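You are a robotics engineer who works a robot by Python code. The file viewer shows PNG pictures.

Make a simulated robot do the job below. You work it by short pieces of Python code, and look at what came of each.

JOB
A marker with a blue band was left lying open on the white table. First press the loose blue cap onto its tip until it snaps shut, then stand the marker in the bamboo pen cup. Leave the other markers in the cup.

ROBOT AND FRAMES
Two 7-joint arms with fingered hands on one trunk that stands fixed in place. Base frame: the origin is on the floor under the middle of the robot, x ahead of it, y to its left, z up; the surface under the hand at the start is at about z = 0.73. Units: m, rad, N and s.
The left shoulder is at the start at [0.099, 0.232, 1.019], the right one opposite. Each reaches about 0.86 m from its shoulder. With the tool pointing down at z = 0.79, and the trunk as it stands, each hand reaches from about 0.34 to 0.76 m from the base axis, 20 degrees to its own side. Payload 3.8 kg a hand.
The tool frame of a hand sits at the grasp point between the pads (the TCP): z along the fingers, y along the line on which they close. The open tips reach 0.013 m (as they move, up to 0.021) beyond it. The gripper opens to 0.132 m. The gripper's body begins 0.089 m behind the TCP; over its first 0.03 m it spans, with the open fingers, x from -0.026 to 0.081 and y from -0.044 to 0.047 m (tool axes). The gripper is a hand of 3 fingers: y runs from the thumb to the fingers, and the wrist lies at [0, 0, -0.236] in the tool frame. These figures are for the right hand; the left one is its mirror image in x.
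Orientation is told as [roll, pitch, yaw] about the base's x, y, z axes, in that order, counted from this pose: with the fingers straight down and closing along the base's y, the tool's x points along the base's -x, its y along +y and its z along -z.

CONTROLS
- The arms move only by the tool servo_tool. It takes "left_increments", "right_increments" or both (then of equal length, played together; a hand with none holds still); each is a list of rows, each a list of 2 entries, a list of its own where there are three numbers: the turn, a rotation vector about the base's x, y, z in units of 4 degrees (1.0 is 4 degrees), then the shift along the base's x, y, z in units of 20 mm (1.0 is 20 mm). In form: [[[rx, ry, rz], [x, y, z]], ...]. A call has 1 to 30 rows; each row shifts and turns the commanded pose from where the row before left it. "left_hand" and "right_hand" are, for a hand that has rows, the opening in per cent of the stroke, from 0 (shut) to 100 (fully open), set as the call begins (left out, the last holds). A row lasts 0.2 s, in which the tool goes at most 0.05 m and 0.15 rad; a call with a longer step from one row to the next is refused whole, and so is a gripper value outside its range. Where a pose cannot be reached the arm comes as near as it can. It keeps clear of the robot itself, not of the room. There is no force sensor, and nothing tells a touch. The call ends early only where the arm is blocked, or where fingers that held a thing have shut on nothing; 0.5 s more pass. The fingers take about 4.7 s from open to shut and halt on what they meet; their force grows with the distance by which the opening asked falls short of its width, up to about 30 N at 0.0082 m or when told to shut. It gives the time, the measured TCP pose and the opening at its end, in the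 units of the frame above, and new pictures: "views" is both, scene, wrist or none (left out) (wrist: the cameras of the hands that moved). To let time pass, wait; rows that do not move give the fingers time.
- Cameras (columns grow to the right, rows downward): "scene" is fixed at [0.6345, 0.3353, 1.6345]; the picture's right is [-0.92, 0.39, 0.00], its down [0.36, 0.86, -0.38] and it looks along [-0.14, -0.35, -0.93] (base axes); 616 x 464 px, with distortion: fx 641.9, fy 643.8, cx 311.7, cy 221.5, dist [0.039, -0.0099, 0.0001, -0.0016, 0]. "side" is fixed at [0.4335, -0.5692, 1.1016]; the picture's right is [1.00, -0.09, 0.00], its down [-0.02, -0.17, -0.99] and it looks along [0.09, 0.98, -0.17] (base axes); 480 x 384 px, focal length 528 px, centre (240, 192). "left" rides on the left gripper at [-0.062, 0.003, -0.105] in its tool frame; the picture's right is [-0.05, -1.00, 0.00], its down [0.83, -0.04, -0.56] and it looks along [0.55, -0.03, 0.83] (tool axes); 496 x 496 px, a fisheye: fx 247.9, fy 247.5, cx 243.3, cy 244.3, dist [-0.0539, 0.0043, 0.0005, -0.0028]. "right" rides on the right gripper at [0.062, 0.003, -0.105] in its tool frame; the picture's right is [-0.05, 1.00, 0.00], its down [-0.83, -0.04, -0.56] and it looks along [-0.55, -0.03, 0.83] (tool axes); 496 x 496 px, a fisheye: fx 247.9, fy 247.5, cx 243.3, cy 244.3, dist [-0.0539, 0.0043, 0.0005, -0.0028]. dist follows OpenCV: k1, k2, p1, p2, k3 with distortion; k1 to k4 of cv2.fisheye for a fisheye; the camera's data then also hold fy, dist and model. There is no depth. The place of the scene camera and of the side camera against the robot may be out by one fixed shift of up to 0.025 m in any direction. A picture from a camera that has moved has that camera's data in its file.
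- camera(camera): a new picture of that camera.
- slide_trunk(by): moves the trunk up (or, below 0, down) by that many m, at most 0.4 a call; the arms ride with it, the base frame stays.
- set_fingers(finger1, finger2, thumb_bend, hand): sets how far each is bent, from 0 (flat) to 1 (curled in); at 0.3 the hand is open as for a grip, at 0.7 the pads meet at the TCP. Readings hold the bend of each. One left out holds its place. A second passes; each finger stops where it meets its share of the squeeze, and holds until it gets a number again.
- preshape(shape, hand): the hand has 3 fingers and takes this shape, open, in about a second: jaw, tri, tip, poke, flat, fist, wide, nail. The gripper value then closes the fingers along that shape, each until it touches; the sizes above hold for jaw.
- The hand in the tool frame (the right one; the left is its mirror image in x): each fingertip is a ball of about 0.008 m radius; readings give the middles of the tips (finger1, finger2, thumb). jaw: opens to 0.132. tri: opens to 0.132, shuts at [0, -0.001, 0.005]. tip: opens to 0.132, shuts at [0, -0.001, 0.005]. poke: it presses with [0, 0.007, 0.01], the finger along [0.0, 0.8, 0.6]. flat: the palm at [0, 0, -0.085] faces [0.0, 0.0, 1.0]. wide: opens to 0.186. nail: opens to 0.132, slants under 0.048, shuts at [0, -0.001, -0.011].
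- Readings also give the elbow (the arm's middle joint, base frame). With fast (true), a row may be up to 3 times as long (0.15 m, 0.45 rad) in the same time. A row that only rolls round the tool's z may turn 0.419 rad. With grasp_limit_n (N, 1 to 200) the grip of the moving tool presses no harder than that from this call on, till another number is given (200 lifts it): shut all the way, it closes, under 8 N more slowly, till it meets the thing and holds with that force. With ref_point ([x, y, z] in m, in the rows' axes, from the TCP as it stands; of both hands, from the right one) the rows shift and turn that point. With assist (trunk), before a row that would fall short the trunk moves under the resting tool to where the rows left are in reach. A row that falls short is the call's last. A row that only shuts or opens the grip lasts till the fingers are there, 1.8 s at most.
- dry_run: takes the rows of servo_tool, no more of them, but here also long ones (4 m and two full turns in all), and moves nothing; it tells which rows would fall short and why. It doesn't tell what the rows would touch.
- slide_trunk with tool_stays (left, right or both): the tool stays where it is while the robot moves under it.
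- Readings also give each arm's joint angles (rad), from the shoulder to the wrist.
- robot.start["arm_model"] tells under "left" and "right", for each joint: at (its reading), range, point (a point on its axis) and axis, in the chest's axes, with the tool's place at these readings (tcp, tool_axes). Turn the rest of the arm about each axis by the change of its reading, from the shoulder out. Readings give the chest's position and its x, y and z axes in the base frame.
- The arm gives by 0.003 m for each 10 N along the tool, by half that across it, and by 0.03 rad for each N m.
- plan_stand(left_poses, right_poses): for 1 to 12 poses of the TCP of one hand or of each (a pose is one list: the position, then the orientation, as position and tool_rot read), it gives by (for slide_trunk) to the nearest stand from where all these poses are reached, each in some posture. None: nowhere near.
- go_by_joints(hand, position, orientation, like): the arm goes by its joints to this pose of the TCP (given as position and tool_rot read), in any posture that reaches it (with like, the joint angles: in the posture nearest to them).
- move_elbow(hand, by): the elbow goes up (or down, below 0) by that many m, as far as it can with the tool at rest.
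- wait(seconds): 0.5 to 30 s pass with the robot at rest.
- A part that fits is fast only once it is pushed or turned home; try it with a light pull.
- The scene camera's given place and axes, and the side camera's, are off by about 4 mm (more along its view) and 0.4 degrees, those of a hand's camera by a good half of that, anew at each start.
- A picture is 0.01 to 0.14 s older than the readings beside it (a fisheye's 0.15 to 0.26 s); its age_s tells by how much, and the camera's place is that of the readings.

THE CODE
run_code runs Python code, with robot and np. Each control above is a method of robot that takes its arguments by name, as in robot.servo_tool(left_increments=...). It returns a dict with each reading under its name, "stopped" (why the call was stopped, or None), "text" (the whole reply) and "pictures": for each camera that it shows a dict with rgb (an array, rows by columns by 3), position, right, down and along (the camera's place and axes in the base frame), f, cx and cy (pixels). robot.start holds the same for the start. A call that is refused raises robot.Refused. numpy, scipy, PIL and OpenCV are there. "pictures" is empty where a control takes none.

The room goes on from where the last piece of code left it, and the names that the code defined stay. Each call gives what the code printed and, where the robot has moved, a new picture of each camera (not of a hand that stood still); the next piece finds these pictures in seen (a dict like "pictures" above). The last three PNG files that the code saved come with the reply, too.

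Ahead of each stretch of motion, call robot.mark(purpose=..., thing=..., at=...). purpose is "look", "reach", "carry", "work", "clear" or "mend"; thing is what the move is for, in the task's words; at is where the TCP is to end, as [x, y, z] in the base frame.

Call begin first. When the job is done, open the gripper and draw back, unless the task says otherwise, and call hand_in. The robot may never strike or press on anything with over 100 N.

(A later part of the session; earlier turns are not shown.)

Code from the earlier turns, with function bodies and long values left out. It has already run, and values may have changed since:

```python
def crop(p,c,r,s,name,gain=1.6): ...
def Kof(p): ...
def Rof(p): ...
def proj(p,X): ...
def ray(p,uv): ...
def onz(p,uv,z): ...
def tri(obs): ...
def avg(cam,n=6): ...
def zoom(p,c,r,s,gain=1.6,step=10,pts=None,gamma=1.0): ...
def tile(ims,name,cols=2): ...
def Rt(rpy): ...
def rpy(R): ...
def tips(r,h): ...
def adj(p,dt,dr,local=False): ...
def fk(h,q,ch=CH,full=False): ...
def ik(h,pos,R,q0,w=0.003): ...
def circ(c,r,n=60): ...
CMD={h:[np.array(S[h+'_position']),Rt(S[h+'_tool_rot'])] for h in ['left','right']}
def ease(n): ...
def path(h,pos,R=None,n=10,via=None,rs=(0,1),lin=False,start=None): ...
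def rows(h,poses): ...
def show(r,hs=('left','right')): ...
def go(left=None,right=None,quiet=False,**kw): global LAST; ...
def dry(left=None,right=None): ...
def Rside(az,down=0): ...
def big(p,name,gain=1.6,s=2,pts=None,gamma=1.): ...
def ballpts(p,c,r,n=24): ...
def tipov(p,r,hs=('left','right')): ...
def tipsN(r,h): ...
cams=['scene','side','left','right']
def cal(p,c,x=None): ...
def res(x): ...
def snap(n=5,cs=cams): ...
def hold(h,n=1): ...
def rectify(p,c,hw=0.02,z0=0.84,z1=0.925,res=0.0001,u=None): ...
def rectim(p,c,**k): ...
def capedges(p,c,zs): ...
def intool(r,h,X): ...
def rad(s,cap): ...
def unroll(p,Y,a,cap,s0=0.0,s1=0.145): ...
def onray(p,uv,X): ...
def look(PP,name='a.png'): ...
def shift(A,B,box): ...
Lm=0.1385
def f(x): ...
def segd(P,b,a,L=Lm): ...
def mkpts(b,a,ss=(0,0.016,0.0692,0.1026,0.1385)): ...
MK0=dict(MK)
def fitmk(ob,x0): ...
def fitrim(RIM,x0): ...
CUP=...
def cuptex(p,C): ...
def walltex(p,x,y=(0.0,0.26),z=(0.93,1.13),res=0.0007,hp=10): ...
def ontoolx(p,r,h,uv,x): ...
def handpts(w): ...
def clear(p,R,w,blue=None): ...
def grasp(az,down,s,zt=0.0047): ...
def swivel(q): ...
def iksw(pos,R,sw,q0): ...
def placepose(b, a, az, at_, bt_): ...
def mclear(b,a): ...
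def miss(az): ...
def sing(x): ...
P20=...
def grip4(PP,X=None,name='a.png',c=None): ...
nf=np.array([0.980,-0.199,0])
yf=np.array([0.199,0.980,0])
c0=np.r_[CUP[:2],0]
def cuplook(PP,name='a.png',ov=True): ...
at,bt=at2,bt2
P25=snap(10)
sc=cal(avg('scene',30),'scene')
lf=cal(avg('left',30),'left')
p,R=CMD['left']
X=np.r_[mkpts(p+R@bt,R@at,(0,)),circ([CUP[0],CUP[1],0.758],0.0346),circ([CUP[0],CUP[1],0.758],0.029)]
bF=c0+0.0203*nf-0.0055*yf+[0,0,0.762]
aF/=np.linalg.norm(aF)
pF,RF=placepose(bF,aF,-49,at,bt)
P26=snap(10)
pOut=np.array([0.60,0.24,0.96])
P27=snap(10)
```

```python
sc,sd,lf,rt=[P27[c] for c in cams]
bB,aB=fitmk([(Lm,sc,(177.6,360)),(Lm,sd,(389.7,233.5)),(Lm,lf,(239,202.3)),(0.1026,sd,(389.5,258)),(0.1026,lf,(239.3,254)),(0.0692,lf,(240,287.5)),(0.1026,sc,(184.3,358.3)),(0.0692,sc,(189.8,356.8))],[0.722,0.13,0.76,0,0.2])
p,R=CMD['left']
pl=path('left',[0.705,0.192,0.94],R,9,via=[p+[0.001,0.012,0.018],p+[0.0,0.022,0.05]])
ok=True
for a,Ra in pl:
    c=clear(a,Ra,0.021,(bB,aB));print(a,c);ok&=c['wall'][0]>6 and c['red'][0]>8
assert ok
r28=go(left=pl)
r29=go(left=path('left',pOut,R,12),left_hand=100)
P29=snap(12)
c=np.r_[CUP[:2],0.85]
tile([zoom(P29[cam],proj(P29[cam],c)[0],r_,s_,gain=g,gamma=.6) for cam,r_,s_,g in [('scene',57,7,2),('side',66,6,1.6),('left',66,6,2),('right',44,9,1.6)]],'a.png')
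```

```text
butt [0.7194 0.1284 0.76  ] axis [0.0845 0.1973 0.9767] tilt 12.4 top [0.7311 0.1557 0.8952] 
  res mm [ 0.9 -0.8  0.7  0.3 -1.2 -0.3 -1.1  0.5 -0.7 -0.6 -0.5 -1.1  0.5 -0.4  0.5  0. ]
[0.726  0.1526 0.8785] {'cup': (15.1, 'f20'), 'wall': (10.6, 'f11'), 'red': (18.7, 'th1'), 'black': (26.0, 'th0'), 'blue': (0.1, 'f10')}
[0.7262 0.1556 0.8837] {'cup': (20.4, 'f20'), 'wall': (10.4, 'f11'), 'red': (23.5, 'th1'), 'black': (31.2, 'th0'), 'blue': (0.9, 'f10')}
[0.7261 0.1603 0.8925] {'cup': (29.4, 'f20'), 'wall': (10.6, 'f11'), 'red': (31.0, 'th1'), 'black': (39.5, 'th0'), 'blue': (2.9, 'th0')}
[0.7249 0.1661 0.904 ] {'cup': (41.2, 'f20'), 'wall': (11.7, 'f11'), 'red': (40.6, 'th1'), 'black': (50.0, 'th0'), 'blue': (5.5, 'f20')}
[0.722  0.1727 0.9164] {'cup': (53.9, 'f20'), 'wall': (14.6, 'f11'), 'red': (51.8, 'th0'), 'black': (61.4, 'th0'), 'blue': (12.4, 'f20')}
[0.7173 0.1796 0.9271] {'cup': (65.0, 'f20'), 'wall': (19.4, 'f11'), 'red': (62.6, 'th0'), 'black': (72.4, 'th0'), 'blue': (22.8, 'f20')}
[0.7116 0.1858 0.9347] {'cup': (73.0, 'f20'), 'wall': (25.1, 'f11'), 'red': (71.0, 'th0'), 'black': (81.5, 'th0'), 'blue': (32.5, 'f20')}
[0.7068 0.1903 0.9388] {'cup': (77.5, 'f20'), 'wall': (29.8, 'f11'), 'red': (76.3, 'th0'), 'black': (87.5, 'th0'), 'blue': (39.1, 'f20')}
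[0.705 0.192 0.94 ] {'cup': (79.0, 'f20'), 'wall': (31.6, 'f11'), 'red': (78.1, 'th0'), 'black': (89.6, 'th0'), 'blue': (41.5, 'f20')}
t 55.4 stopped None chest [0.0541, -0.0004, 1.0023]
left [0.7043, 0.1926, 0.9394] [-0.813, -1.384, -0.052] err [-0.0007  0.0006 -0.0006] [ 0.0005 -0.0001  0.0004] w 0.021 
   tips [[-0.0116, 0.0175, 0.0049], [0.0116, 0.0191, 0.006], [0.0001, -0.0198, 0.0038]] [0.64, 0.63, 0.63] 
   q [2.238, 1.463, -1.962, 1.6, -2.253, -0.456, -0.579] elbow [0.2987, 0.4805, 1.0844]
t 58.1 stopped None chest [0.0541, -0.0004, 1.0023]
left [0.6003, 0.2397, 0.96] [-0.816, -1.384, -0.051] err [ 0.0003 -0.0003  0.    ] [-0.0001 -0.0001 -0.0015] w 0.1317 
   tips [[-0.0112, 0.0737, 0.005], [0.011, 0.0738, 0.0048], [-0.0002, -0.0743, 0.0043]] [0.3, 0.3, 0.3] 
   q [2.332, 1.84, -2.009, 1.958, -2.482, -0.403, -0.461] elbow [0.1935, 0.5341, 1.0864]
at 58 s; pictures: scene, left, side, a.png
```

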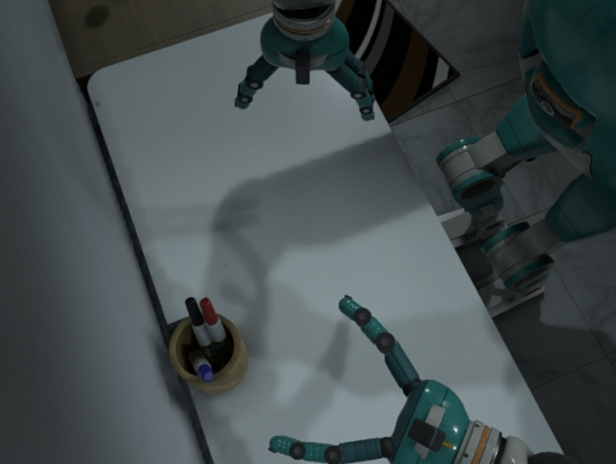

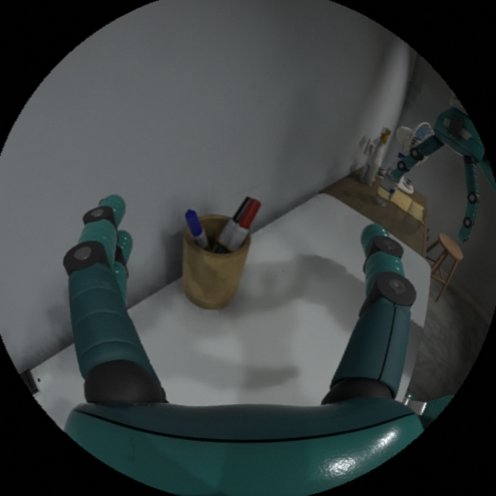

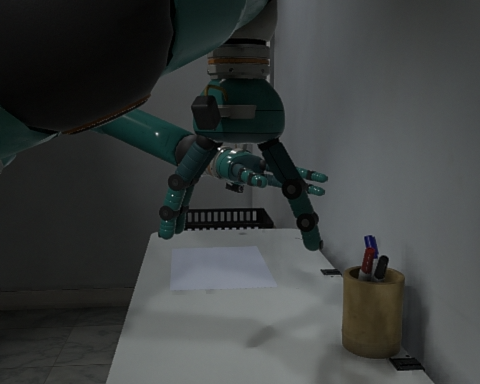

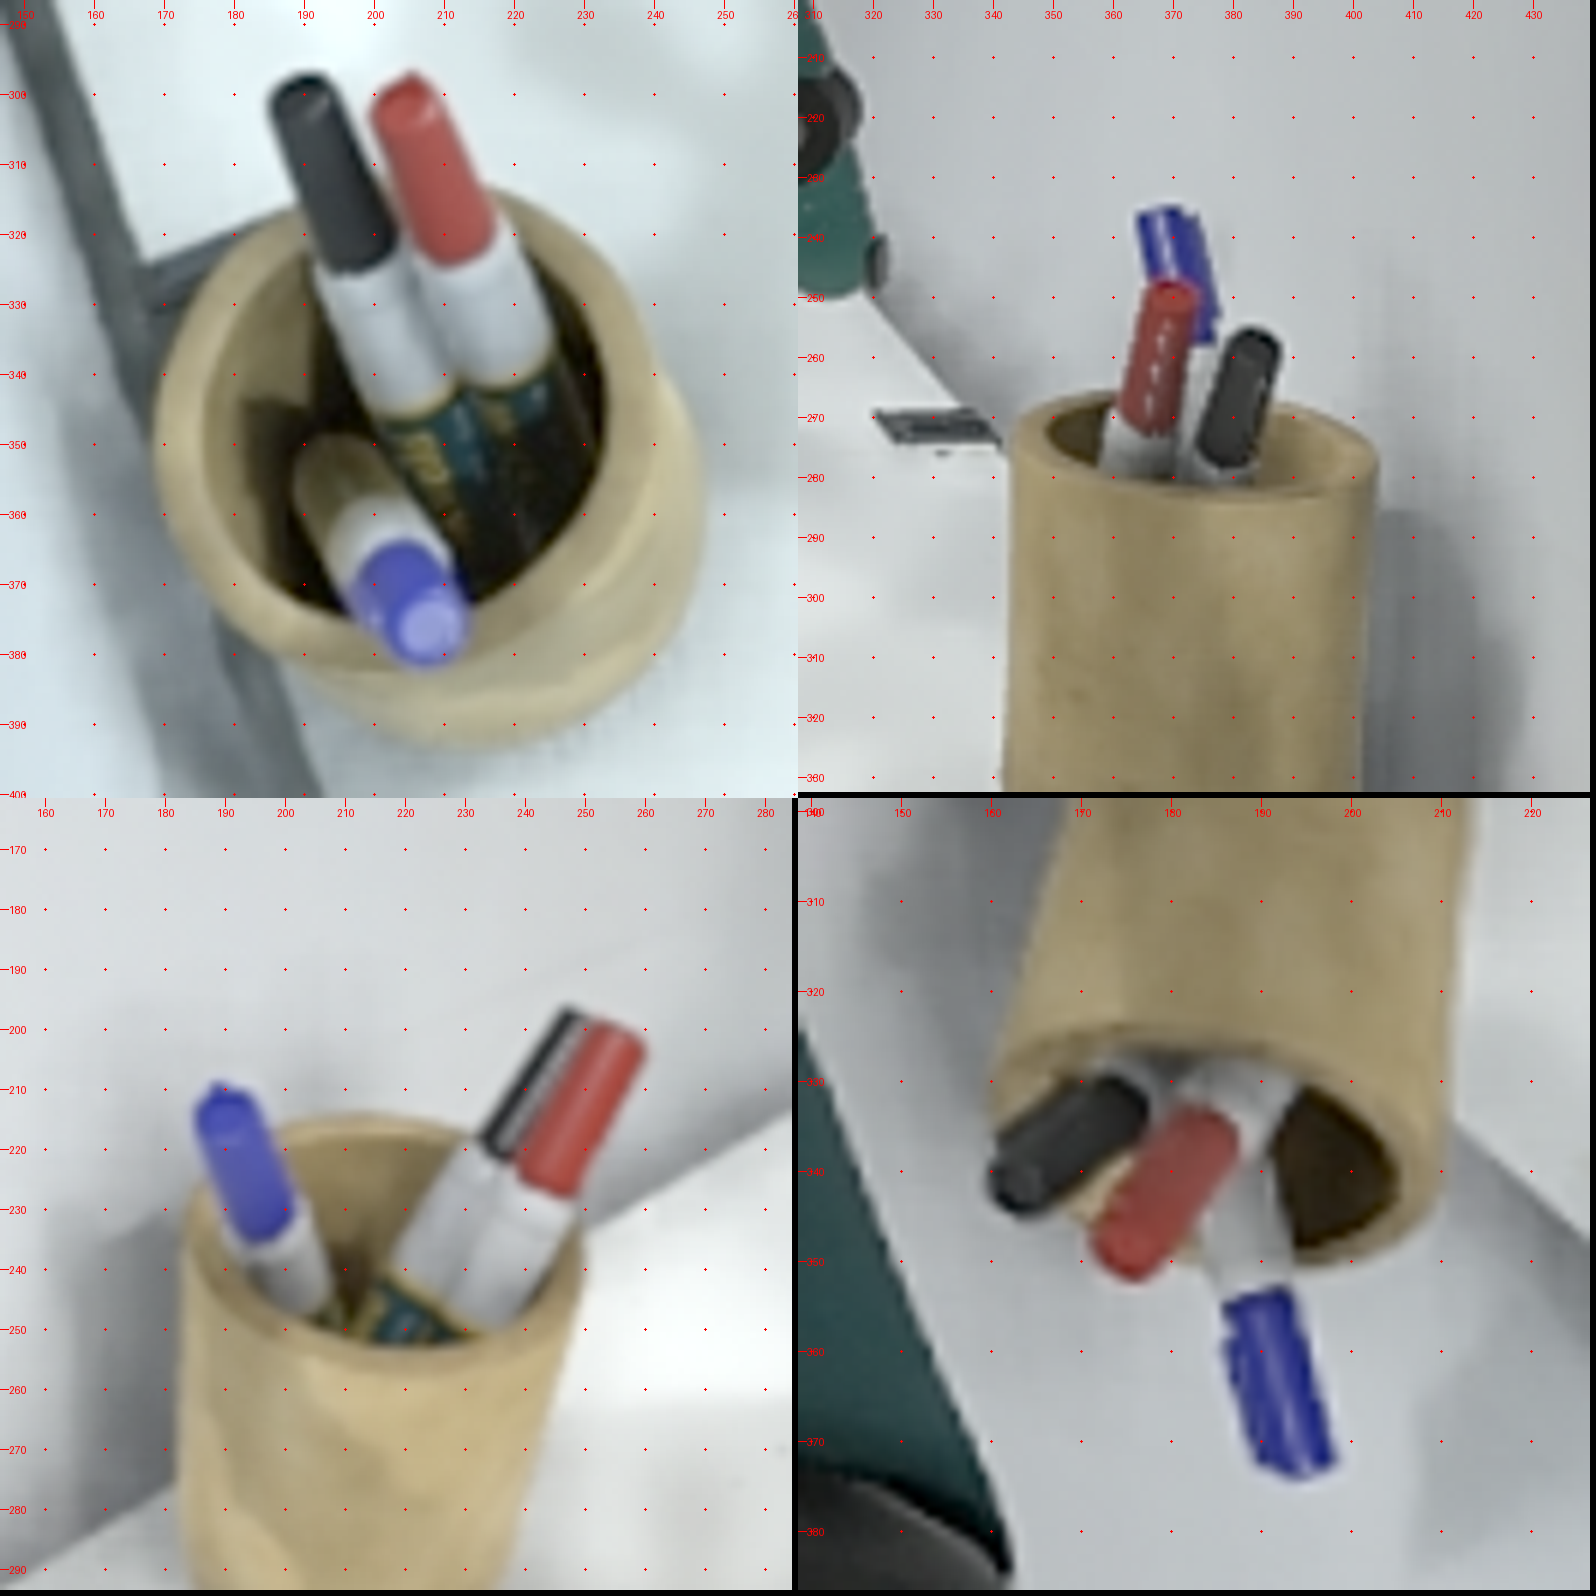

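```python
robot.wait(seconds=1.0)
P30=snap(8)
sc,sd,lf,rt=[P30[c] for c in cams]
print('still?',shift(P29['scene'],sc,(192,358,218,386)),shift(P29['side'],sd,(358,230,392,282)))
FIN={}
FIN['blue']=fitmk([(Lm,sc,(207.7,376.3)),(Lm,sd,(367.8,235.7)),(Lm,lf,(189.5,214)),(Lm,rt,(194.3,373)),(0.1026,sc,(204.3,369.5)),(0.1026,sd,(372.3,258)),(0.1026,lf,(196.5,232.5)),(0.1026,rt,(189.6,353.7))],[0.722,0.13,0.76,0,0.2])
FIN['red']=fitmk([(Lm,sc,(204.3,301.5)),(Lm,sd,(369.8,249.7)),(Lm,rt,(175,348.5)),(0.1026,sc,(211.3,319.5)),(0.1026,sd,(366,269.5)),(0.1026,lf,(244,225)),(0.0692,sc,(218.7,336.3))],[0.70,0.16,0.77,0,-.5])
FIN['black']=fitmk([(Lm,sc,(189.8,300)),(Lm,sd,(383.5,258)),(Lm,rt,(162.7,341.5)),(0.1026,sc,(197,321.3)),(0.1026,sd,(379,274.7)),(0.1026,rt,(173.3,332)),(0.0692,sc,(204.3,340.5))],[0.70,0.16,0.765,0,-.5])
for k in MK0:
    b,a=FIN[k];print(k,'moved',np.linalg.norm(b+a*Lm/2-MK0[k][0]-MK0[k][1]*Lm/2),np.degrees(np.arccos(a@MK0[k][1])))
```

```text
still? (array([-0.01,  0.01]), 1.0) (array([-0.,  0.]), 1.0)
butt [0.7202 0.1263 0.7602] axis [-0.0878  0.4158  0.9052] tilt 25.1 top [0.708  0.1839 0.8856] 
  res mm [ 0.1  0.   0.4 -0.1  0.4  0.4  0.1  0.9  1.1  0.2  0.3  1.9 -0.  -1.3  0.1  0.8]
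butt [0.688  0.1589 0.7615] axis [-0.038  -0.4106  0.911 ] tilt 24.4 top [0.6827 0.102  0.8877] 
  res mm [ 1.  -0.7  0.1 -0.2 -1.4  0.6  1.2  0.1  0.5 -0.1 -1.3  1.  -0.3 -0.5]
butt [0.7083 0.1644 0.7612] axis [-0.0707 -0.5272  0.8468] tilt 32.1 top [0.6985 0.0914 0.8784] 
  res mm [ 1.  -0.1  0.3  0.2 -0.6  0.4  1.3  0.2  0.8  0.9 -0.9  1.1  0.3 -0.1]
red moved 0.023812291839236707 10.390239463966427
black moved 0.022435349713103243 10.967396161726706
at 59 s; pictures: scene, side
```

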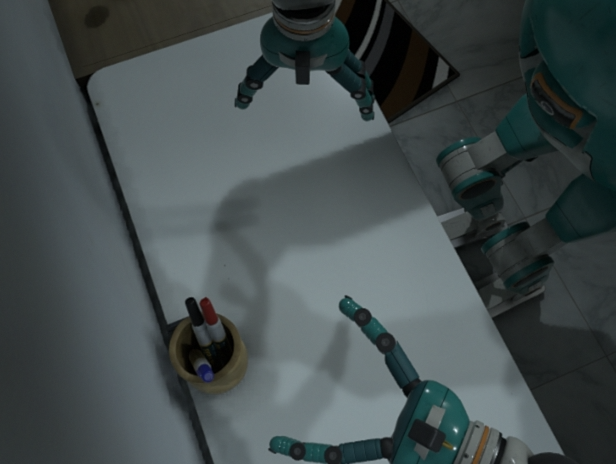

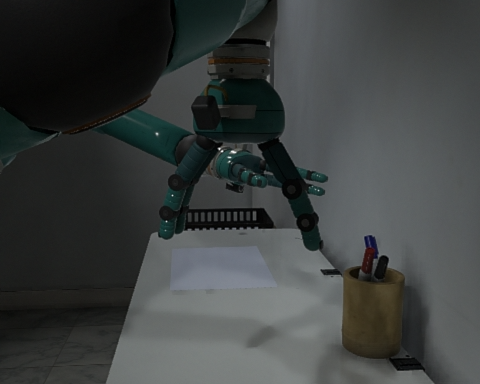

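Request:
hand_in()

```text
Handed in.
```

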